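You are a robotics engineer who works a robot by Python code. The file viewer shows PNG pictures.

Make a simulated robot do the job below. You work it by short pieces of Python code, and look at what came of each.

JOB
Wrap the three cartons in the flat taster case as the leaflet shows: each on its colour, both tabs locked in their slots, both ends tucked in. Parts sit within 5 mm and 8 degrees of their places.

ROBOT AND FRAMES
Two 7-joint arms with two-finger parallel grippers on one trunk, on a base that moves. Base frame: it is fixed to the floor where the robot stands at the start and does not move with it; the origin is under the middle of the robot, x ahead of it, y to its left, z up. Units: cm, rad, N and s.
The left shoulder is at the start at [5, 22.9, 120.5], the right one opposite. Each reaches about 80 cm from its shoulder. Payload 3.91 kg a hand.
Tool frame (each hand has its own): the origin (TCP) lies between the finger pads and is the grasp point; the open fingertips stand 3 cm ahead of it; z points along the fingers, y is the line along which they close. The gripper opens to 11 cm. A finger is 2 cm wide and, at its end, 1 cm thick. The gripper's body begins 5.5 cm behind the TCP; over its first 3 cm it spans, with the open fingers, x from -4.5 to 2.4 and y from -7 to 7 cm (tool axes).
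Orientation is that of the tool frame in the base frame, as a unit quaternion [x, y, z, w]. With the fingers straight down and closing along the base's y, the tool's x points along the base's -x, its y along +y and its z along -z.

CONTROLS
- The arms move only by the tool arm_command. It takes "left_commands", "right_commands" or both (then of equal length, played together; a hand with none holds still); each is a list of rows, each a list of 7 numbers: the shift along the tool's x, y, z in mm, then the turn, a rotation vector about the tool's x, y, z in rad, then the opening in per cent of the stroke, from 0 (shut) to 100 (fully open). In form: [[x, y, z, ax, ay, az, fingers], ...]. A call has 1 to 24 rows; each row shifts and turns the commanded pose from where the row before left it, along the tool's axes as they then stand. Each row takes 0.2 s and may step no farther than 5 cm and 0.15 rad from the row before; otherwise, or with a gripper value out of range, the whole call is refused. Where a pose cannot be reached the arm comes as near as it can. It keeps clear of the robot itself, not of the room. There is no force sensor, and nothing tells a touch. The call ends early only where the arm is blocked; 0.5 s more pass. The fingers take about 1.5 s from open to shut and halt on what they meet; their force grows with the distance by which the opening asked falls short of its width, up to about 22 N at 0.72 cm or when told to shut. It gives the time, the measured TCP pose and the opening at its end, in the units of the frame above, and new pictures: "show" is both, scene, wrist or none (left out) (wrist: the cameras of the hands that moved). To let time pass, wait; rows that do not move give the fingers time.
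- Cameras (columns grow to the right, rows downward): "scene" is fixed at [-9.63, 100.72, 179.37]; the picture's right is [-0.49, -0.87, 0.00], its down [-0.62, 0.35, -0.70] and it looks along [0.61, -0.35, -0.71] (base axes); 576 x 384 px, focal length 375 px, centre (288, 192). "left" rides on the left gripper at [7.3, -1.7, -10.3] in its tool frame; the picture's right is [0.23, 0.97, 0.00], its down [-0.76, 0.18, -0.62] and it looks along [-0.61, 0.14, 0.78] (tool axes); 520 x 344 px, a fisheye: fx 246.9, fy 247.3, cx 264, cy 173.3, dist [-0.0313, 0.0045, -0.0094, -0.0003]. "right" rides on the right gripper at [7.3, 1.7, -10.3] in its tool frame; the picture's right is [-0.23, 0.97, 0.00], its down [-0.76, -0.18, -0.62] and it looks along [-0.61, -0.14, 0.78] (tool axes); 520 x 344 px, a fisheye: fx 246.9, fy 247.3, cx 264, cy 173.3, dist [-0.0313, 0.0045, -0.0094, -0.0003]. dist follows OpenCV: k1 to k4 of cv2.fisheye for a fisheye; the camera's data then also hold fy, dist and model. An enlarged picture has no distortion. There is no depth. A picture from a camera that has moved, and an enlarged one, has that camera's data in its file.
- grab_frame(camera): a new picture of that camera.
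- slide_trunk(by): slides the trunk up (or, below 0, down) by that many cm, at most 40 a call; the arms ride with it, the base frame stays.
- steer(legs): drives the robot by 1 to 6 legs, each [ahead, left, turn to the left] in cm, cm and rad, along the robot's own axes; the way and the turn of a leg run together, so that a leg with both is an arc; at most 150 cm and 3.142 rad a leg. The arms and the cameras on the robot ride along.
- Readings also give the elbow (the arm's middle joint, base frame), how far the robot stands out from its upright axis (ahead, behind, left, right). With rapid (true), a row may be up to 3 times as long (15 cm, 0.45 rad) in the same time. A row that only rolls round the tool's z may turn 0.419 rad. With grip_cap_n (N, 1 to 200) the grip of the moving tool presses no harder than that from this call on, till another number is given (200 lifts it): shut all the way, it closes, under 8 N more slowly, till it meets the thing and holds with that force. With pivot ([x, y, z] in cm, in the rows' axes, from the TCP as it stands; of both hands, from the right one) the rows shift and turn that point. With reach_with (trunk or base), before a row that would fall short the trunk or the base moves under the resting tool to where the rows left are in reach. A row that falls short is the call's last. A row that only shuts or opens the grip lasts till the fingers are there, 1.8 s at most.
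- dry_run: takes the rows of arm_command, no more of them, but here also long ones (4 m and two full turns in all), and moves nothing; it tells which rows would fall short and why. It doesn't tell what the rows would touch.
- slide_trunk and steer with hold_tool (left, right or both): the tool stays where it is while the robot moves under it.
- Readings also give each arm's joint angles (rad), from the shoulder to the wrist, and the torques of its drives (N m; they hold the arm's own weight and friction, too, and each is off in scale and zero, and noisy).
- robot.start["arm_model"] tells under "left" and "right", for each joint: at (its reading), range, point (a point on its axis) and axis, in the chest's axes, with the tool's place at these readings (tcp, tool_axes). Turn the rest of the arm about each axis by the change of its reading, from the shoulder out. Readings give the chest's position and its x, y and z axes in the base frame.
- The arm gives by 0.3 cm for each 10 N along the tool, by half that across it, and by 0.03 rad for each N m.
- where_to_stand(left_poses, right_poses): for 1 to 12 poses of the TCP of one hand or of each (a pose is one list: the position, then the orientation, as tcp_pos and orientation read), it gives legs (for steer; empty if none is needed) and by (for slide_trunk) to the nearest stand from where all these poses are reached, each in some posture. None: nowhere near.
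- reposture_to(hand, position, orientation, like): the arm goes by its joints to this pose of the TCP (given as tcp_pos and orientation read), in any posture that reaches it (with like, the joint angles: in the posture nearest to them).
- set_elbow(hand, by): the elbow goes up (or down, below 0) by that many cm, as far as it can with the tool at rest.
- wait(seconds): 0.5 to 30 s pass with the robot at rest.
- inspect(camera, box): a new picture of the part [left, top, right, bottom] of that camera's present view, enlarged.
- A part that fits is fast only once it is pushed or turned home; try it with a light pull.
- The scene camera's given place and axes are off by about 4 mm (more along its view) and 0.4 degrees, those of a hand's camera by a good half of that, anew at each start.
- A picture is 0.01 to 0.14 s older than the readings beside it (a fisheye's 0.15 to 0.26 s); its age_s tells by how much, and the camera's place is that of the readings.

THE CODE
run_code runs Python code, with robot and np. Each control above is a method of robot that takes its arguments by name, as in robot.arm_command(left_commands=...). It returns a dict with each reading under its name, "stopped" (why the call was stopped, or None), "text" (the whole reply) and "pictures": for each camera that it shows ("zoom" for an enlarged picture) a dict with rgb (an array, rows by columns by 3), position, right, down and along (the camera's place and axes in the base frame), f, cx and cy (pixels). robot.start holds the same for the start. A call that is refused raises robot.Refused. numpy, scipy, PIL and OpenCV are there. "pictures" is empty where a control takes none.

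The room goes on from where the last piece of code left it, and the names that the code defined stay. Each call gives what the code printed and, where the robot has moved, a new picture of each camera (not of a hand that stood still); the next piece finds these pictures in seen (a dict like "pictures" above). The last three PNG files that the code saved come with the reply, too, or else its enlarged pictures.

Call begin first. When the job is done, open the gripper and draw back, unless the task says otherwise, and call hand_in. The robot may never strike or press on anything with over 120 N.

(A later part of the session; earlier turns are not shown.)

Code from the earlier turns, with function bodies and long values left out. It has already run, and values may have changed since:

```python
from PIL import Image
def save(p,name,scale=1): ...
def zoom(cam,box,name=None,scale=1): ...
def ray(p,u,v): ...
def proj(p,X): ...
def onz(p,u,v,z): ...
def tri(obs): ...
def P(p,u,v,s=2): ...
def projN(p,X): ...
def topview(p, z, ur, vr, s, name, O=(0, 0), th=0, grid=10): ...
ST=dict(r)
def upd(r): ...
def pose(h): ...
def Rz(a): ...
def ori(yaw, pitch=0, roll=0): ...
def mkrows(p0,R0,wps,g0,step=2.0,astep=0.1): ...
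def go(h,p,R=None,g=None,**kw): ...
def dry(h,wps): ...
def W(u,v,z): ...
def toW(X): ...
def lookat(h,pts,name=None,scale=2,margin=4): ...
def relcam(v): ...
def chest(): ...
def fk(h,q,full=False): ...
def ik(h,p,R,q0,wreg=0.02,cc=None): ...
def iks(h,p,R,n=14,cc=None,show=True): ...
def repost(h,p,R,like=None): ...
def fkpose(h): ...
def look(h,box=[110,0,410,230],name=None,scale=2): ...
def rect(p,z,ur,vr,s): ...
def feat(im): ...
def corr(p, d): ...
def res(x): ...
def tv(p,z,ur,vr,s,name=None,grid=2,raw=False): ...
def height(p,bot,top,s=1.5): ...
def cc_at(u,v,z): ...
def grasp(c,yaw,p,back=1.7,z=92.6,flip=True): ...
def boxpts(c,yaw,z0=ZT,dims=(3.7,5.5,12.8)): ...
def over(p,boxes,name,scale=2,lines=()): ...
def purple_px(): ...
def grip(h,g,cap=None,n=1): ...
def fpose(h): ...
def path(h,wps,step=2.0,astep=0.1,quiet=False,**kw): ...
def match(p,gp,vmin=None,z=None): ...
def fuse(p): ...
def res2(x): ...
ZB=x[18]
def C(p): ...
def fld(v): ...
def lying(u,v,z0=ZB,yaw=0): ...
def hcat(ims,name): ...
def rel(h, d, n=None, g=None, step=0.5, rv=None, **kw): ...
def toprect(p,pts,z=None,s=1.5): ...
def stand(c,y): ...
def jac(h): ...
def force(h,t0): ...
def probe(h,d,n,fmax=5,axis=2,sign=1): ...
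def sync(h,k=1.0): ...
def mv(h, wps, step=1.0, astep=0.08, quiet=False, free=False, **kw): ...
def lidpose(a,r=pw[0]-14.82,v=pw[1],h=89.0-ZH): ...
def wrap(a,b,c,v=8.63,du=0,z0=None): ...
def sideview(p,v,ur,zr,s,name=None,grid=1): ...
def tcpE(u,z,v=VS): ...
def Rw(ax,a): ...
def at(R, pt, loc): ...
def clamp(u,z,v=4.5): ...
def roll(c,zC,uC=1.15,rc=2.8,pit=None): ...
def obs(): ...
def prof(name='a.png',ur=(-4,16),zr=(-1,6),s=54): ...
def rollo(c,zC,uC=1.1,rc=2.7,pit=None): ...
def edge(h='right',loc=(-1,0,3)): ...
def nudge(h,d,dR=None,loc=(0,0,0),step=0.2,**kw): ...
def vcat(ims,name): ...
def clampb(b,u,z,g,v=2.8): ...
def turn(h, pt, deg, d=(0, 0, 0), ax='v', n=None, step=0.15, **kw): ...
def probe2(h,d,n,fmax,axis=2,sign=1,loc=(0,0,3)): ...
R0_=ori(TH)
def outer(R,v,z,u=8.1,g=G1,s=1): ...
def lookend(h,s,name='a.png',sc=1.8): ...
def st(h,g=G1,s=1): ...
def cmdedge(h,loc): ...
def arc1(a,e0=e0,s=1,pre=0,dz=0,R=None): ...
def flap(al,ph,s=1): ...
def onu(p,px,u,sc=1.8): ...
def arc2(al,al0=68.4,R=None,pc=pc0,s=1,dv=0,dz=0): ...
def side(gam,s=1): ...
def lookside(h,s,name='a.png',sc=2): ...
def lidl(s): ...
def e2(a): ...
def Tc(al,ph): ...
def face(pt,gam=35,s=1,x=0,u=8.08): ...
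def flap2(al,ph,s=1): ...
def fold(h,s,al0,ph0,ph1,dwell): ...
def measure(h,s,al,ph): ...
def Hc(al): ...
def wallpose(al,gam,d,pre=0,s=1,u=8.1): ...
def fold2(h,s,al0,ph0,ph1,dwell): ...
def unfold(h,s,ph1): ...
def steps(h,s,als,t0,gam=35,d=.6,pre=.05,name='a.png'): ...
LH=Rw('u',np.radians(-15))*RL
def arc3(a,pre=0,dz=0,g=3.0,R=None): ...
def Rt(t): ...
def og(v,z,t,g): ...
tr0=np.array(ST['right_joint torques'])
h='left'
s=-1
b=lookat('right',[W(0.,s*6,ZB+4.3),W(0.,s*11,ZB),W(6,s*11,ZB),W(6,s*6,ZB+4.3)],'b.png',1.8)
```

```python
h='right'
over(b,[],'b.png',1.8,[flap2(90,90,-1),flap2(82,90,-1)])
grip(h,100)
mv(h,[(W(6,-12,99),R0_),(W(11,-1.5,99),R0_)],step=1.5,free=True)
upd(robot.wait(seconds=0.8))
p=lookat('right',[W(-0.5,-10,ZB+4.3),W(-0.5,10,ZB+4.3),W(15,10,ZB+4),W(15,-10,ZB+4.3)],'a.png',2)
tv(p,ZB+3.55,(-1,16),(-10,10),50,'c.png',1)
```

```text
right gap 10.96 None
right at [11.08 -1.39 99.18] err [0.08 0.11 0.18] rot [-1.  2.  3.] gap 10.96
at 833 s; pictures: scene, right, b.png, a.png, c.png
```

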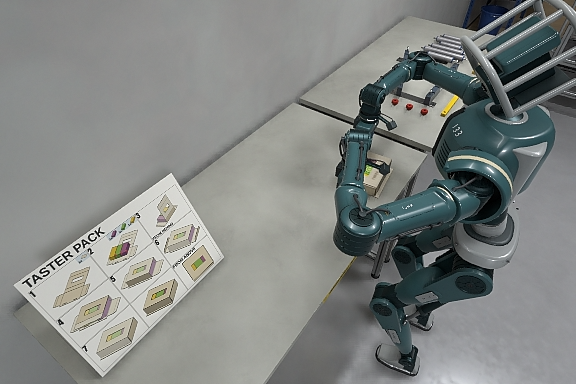

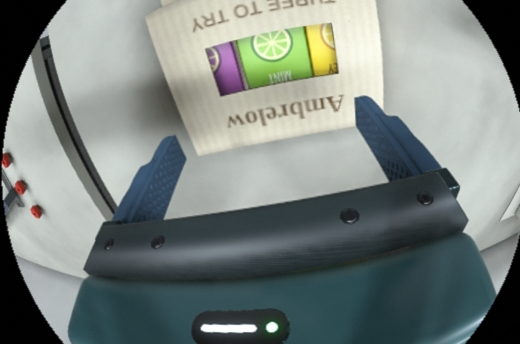

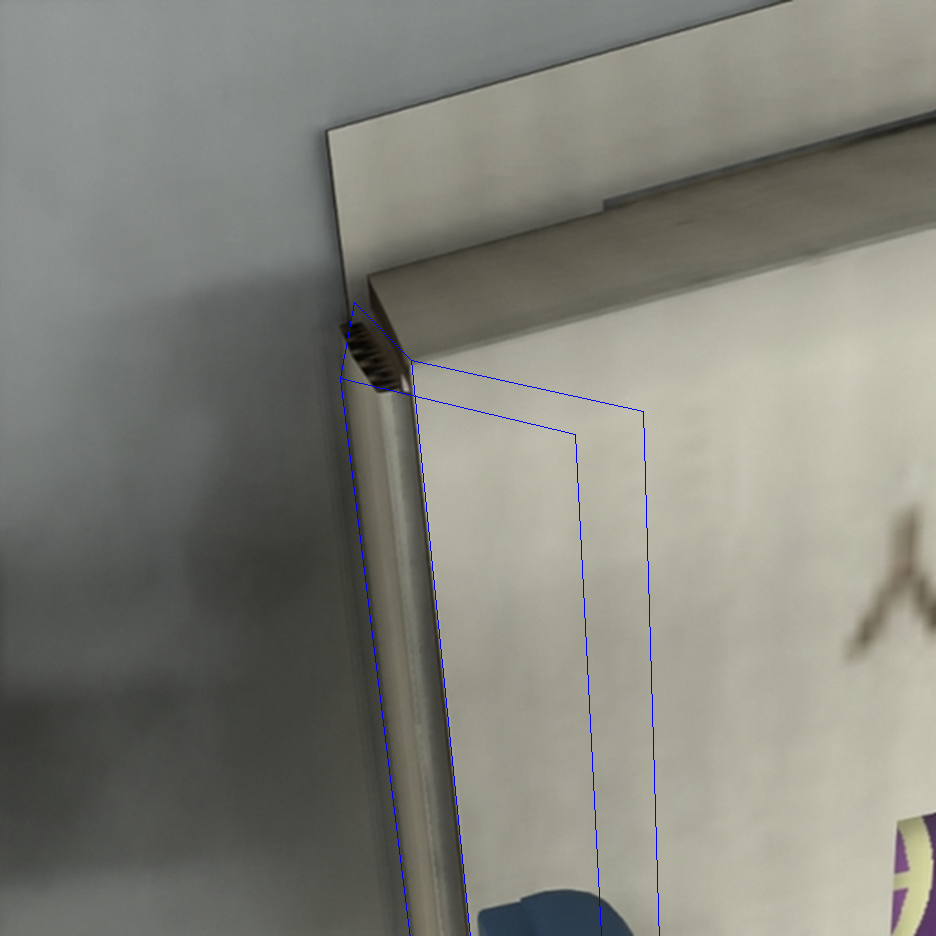

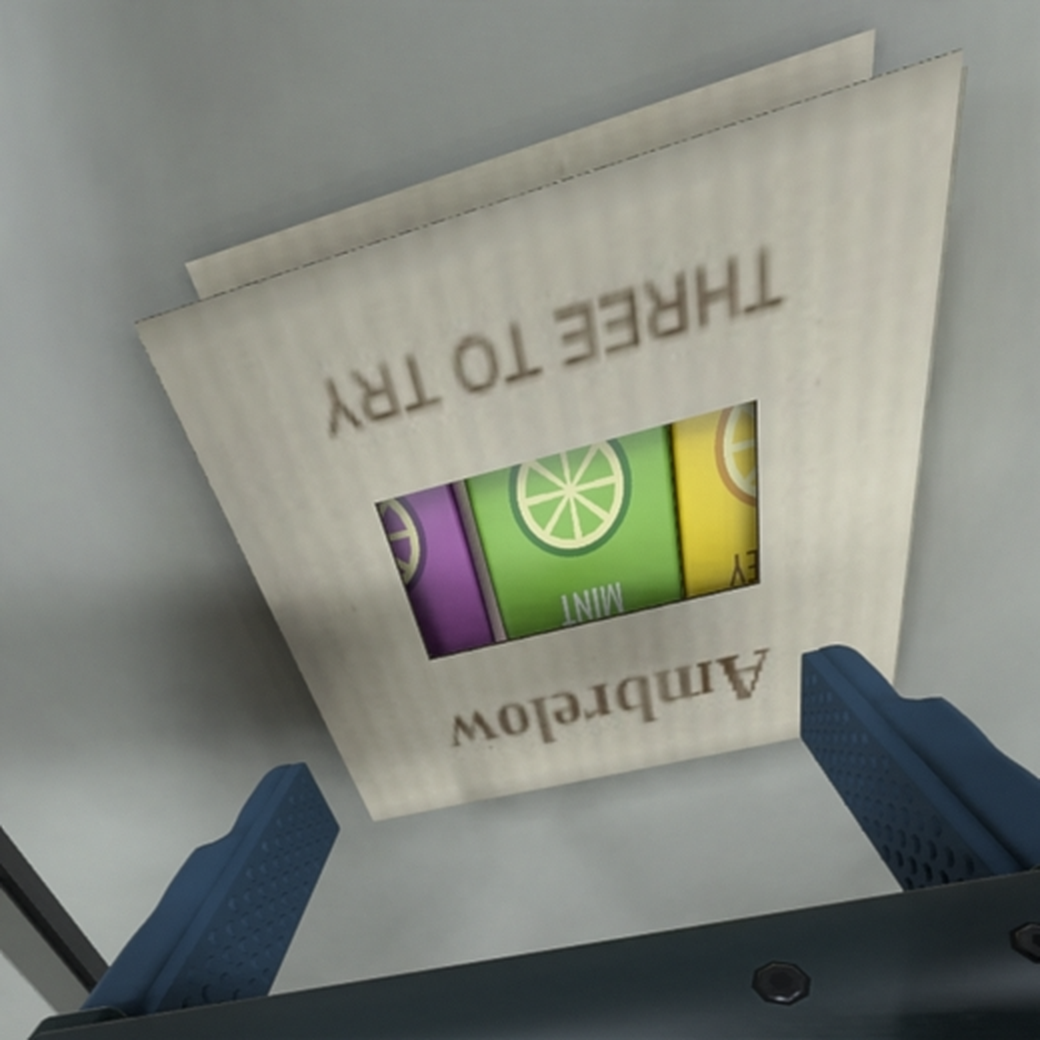

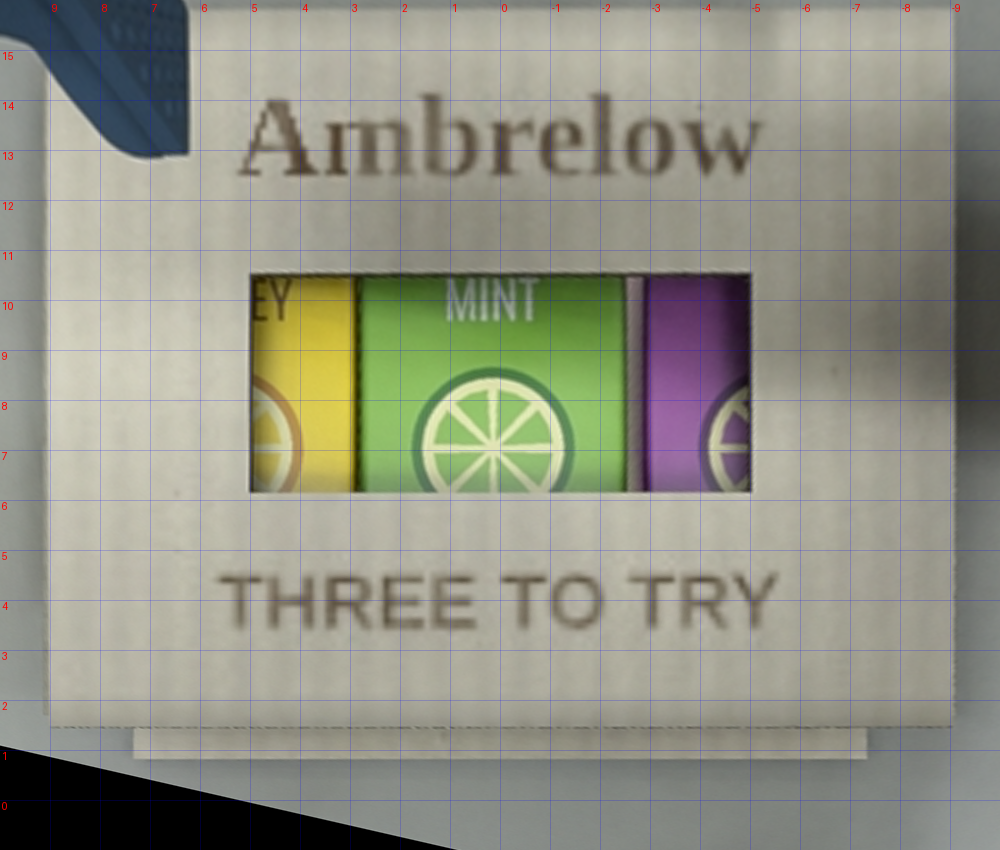

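```python
wr=[(W(8,-8,106),R0_),(W(4,-17,106),R0_)]
wl=[(W(6,26,106),R0_),(W(0,38,106),R0_)]
print(dry('right',wr)['text']);print(dry('left',wl)['text'])
mv('right',wr,step=2,free=True);mv('left',wl,step=2,free=True)
upd(robot.wait(seconds=1))
pts=[W(-1,-10,ZB),W(-1,10,ZB),W(16,10,ZB+5),W(16,-10,ZB+5)]
c0=lookat('scene',pts,None,2,margin=2)
r0=lookat('right',[W(0.,-10,ZB+4.3),W(0.,9,ZB),W(15,9,ZB+4),W(15,-9,ZB+4.3)],None)
upd(robot.wait(seconds=30))
c1=lookat('scene',pts,'c.png',2,margin=2)
r1=lookat('right',[W(0.,-10,ZB+4.3),W(0.,9,ZB),W(15,9,ZB+4),W(15,-9,ZB+4.3)],'b.png',2)
Image.fromarray(np.clip(np.abs(c1['rgb'].astype(int)-c0['rgb'].astype(int))*4,0,255).astype('uint8')).save('a.png')
print(ST['left_finger_gap'],ST['right_finger_gap'])
```

```text
every row is in reach
every row is in reach
every row is in reach
every row is in reach
right at [  4.03 -16.86 106.04] err [0.03 0.14 0.04] rot [ 3. -0.  4.] gap 10.96
left at [ -0.02  38.14 105.98] err [-0.02  0.14 -0.02] rot [-1. -3. -5.] gap 11.01
11.01 10.96
at 869 s; pictures: scene, right, left, c.png, b.png, a.png
```

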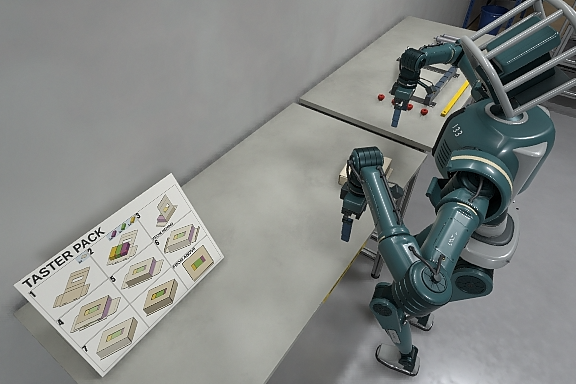

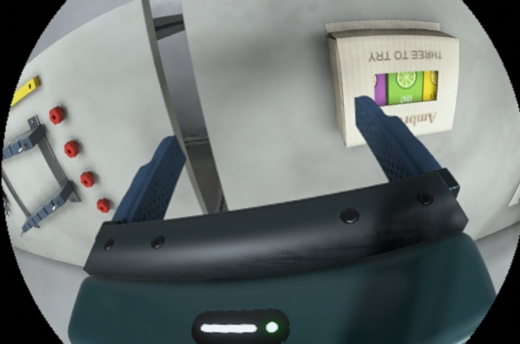

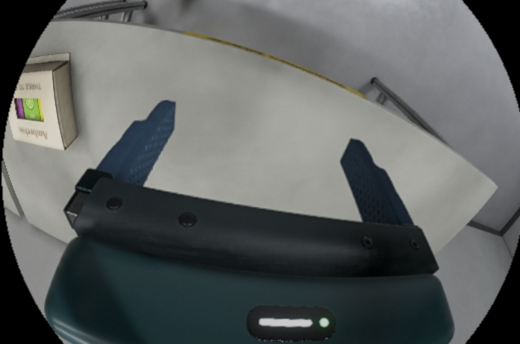

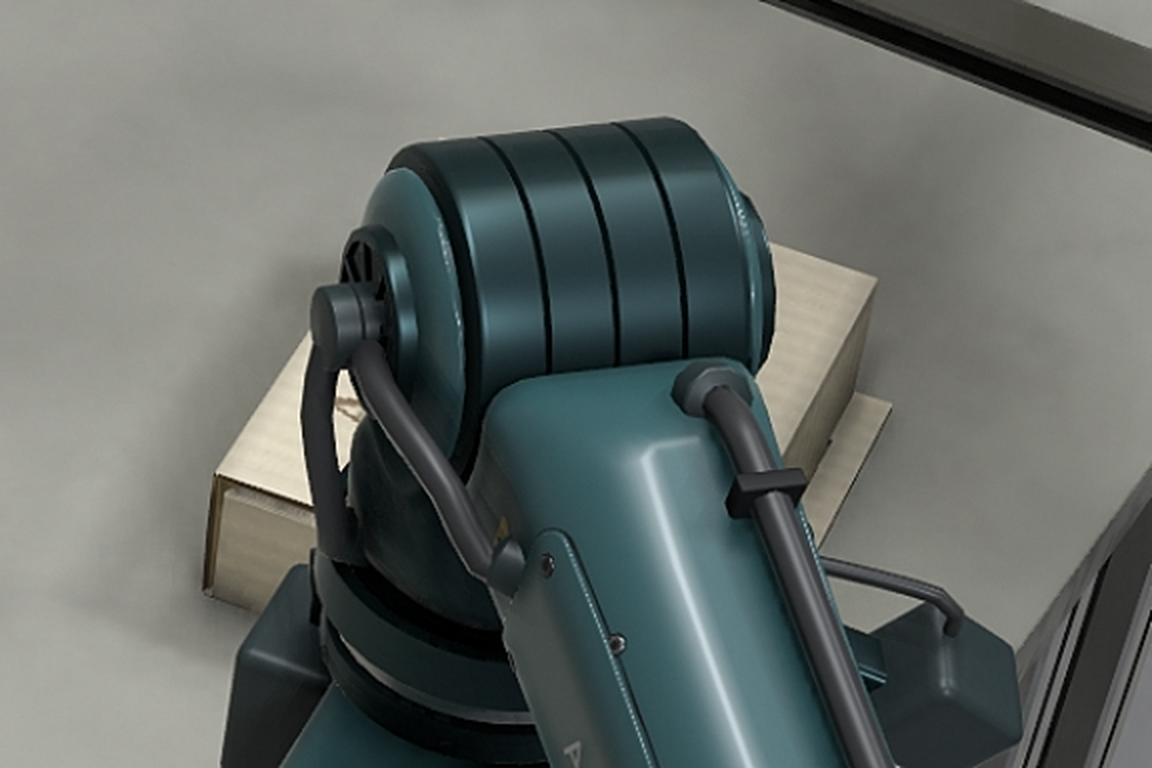

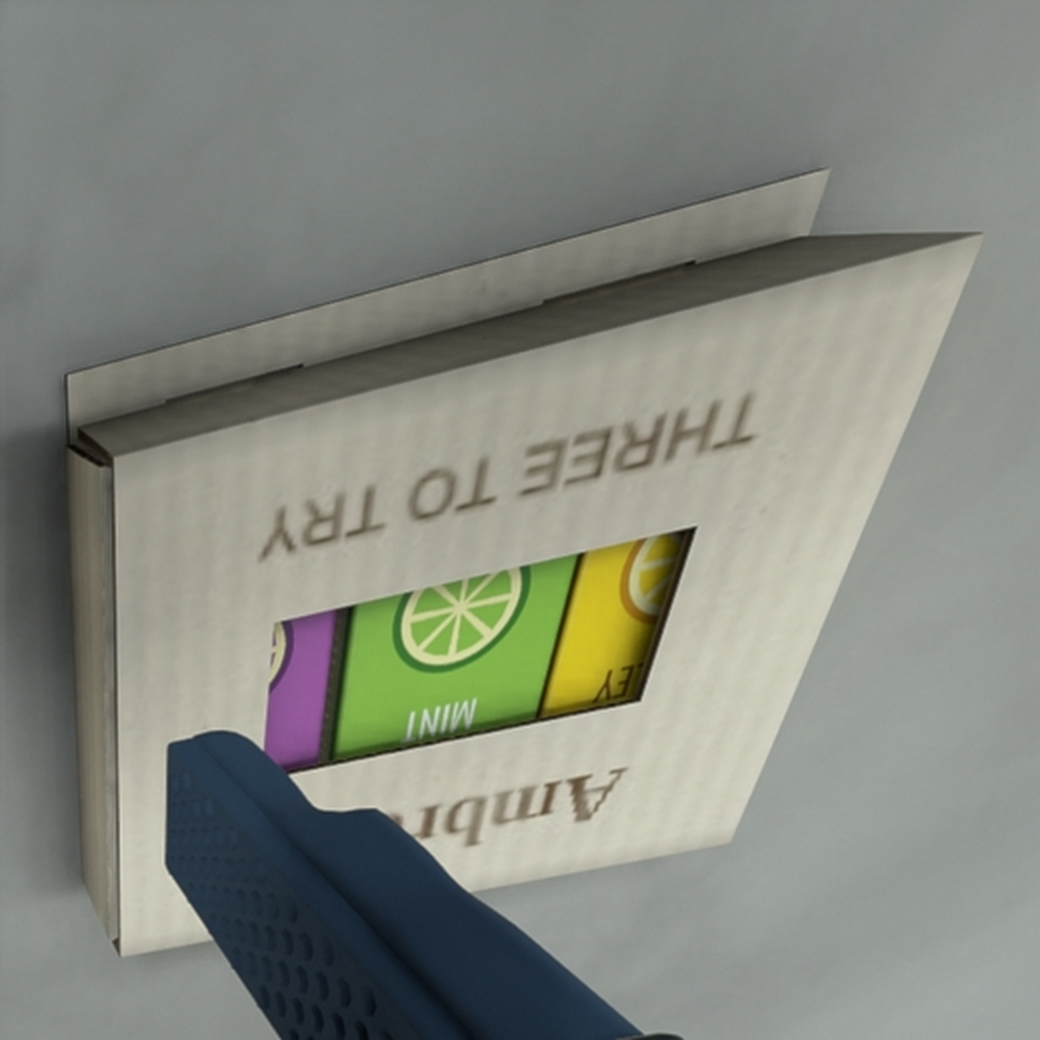

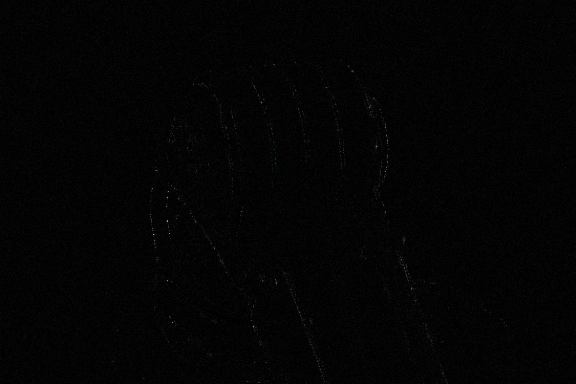

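```python
l=lookat('left',[W(-1,-9,ZB),W(-1,10,ZB),W(15,10,ZB),W(15,-9,ZB+5)],'a.png',2,margin=2)
d=np.abs(r1['rgb'].astype(int)-r0['rgb'].astype(int)) if r1['rgb'].shape==r0['rgb'].shape else None
print(None if d is None else (d.mean(),np.percentile(d,99.9)))
```

```text
(np.float64(8.099218441814596), np.float64(132.0))
at 869 s; pictures: a.png
```

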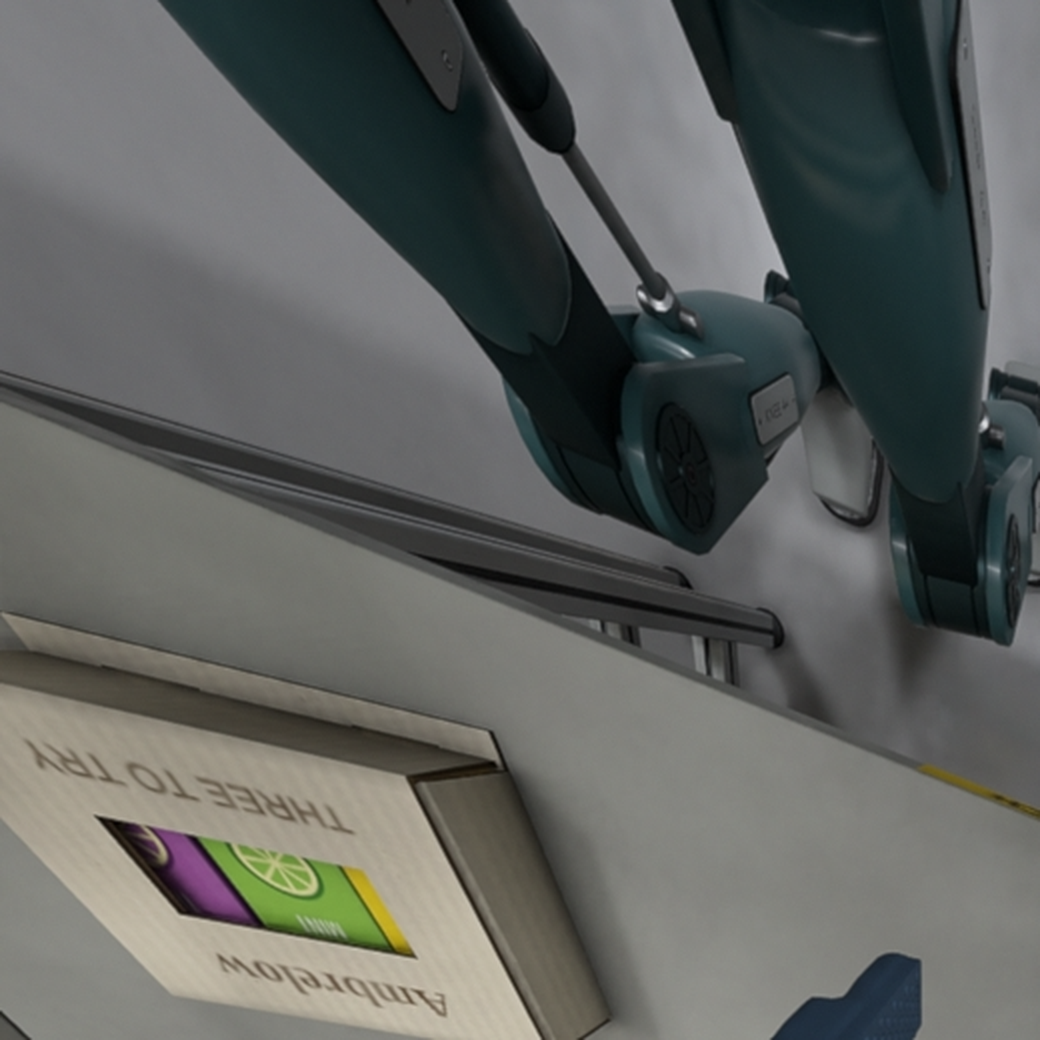

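```python
import cv2
g0=cv2.cvtColor(r0['rgb'],cv2.COLOR_RGB2GRAY).astype('float32');g1=cv2.cvtColor(r1['rgb'],cv2.COLOR_RGB2GRAY).astype('float32')
Hm=np.eye(3,dtype='float32')
cc,Hm=cv2.findTransformECC(g1,g0,Hm,cv2.MOTION_HOMOGRAPHY,(3,300,1e-7),None,5)
wq=cv2.warpPerspective(r0['rgb'],Hm,g1.shape[::-1],flags=cv2.INTER_LINEAR+cv2.WARP_INVERSE_MAP)
dd=np.abs(wq.astype(int)-r1['rgb'].astype(int))
print(cc,Hm.round(3),dd[20:-20,20:-20].mean(),np.percentile(dd[20:-20,20:-20],99.9),r0['cx'],r1['cx'],r0['f'],r1['f'])
Image.fromarray(np.hstack([wq,r1['rgb'],np.clip(dd*4,0,255).astype('uint8')])).save('a.png')
```

```text
0.9971628533769775 [[ 1.01  0.   -0.18]
 [ 0.    1.01 -4.64]
 [ 0.    0.    1.  ]] 5.631258680555556 17.0 -107.3 -106.0 479.8 473.7
at 869 s; pictures: a.png
```

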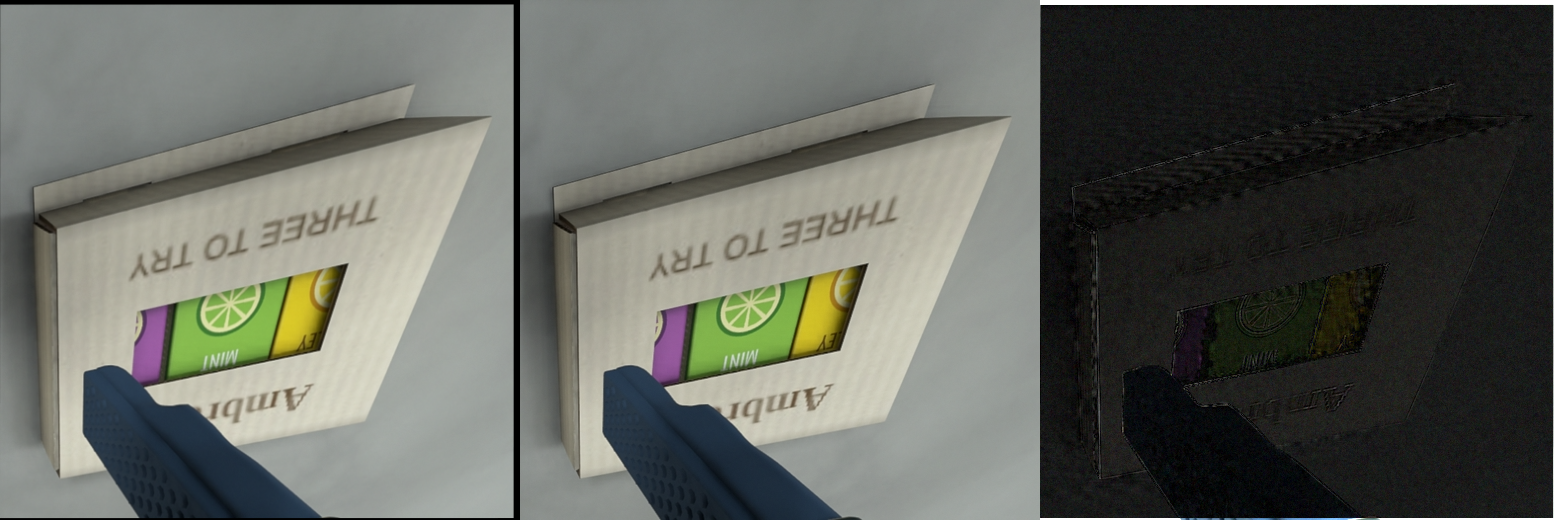

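Request:
hand_in()

```text
Handed in.
```

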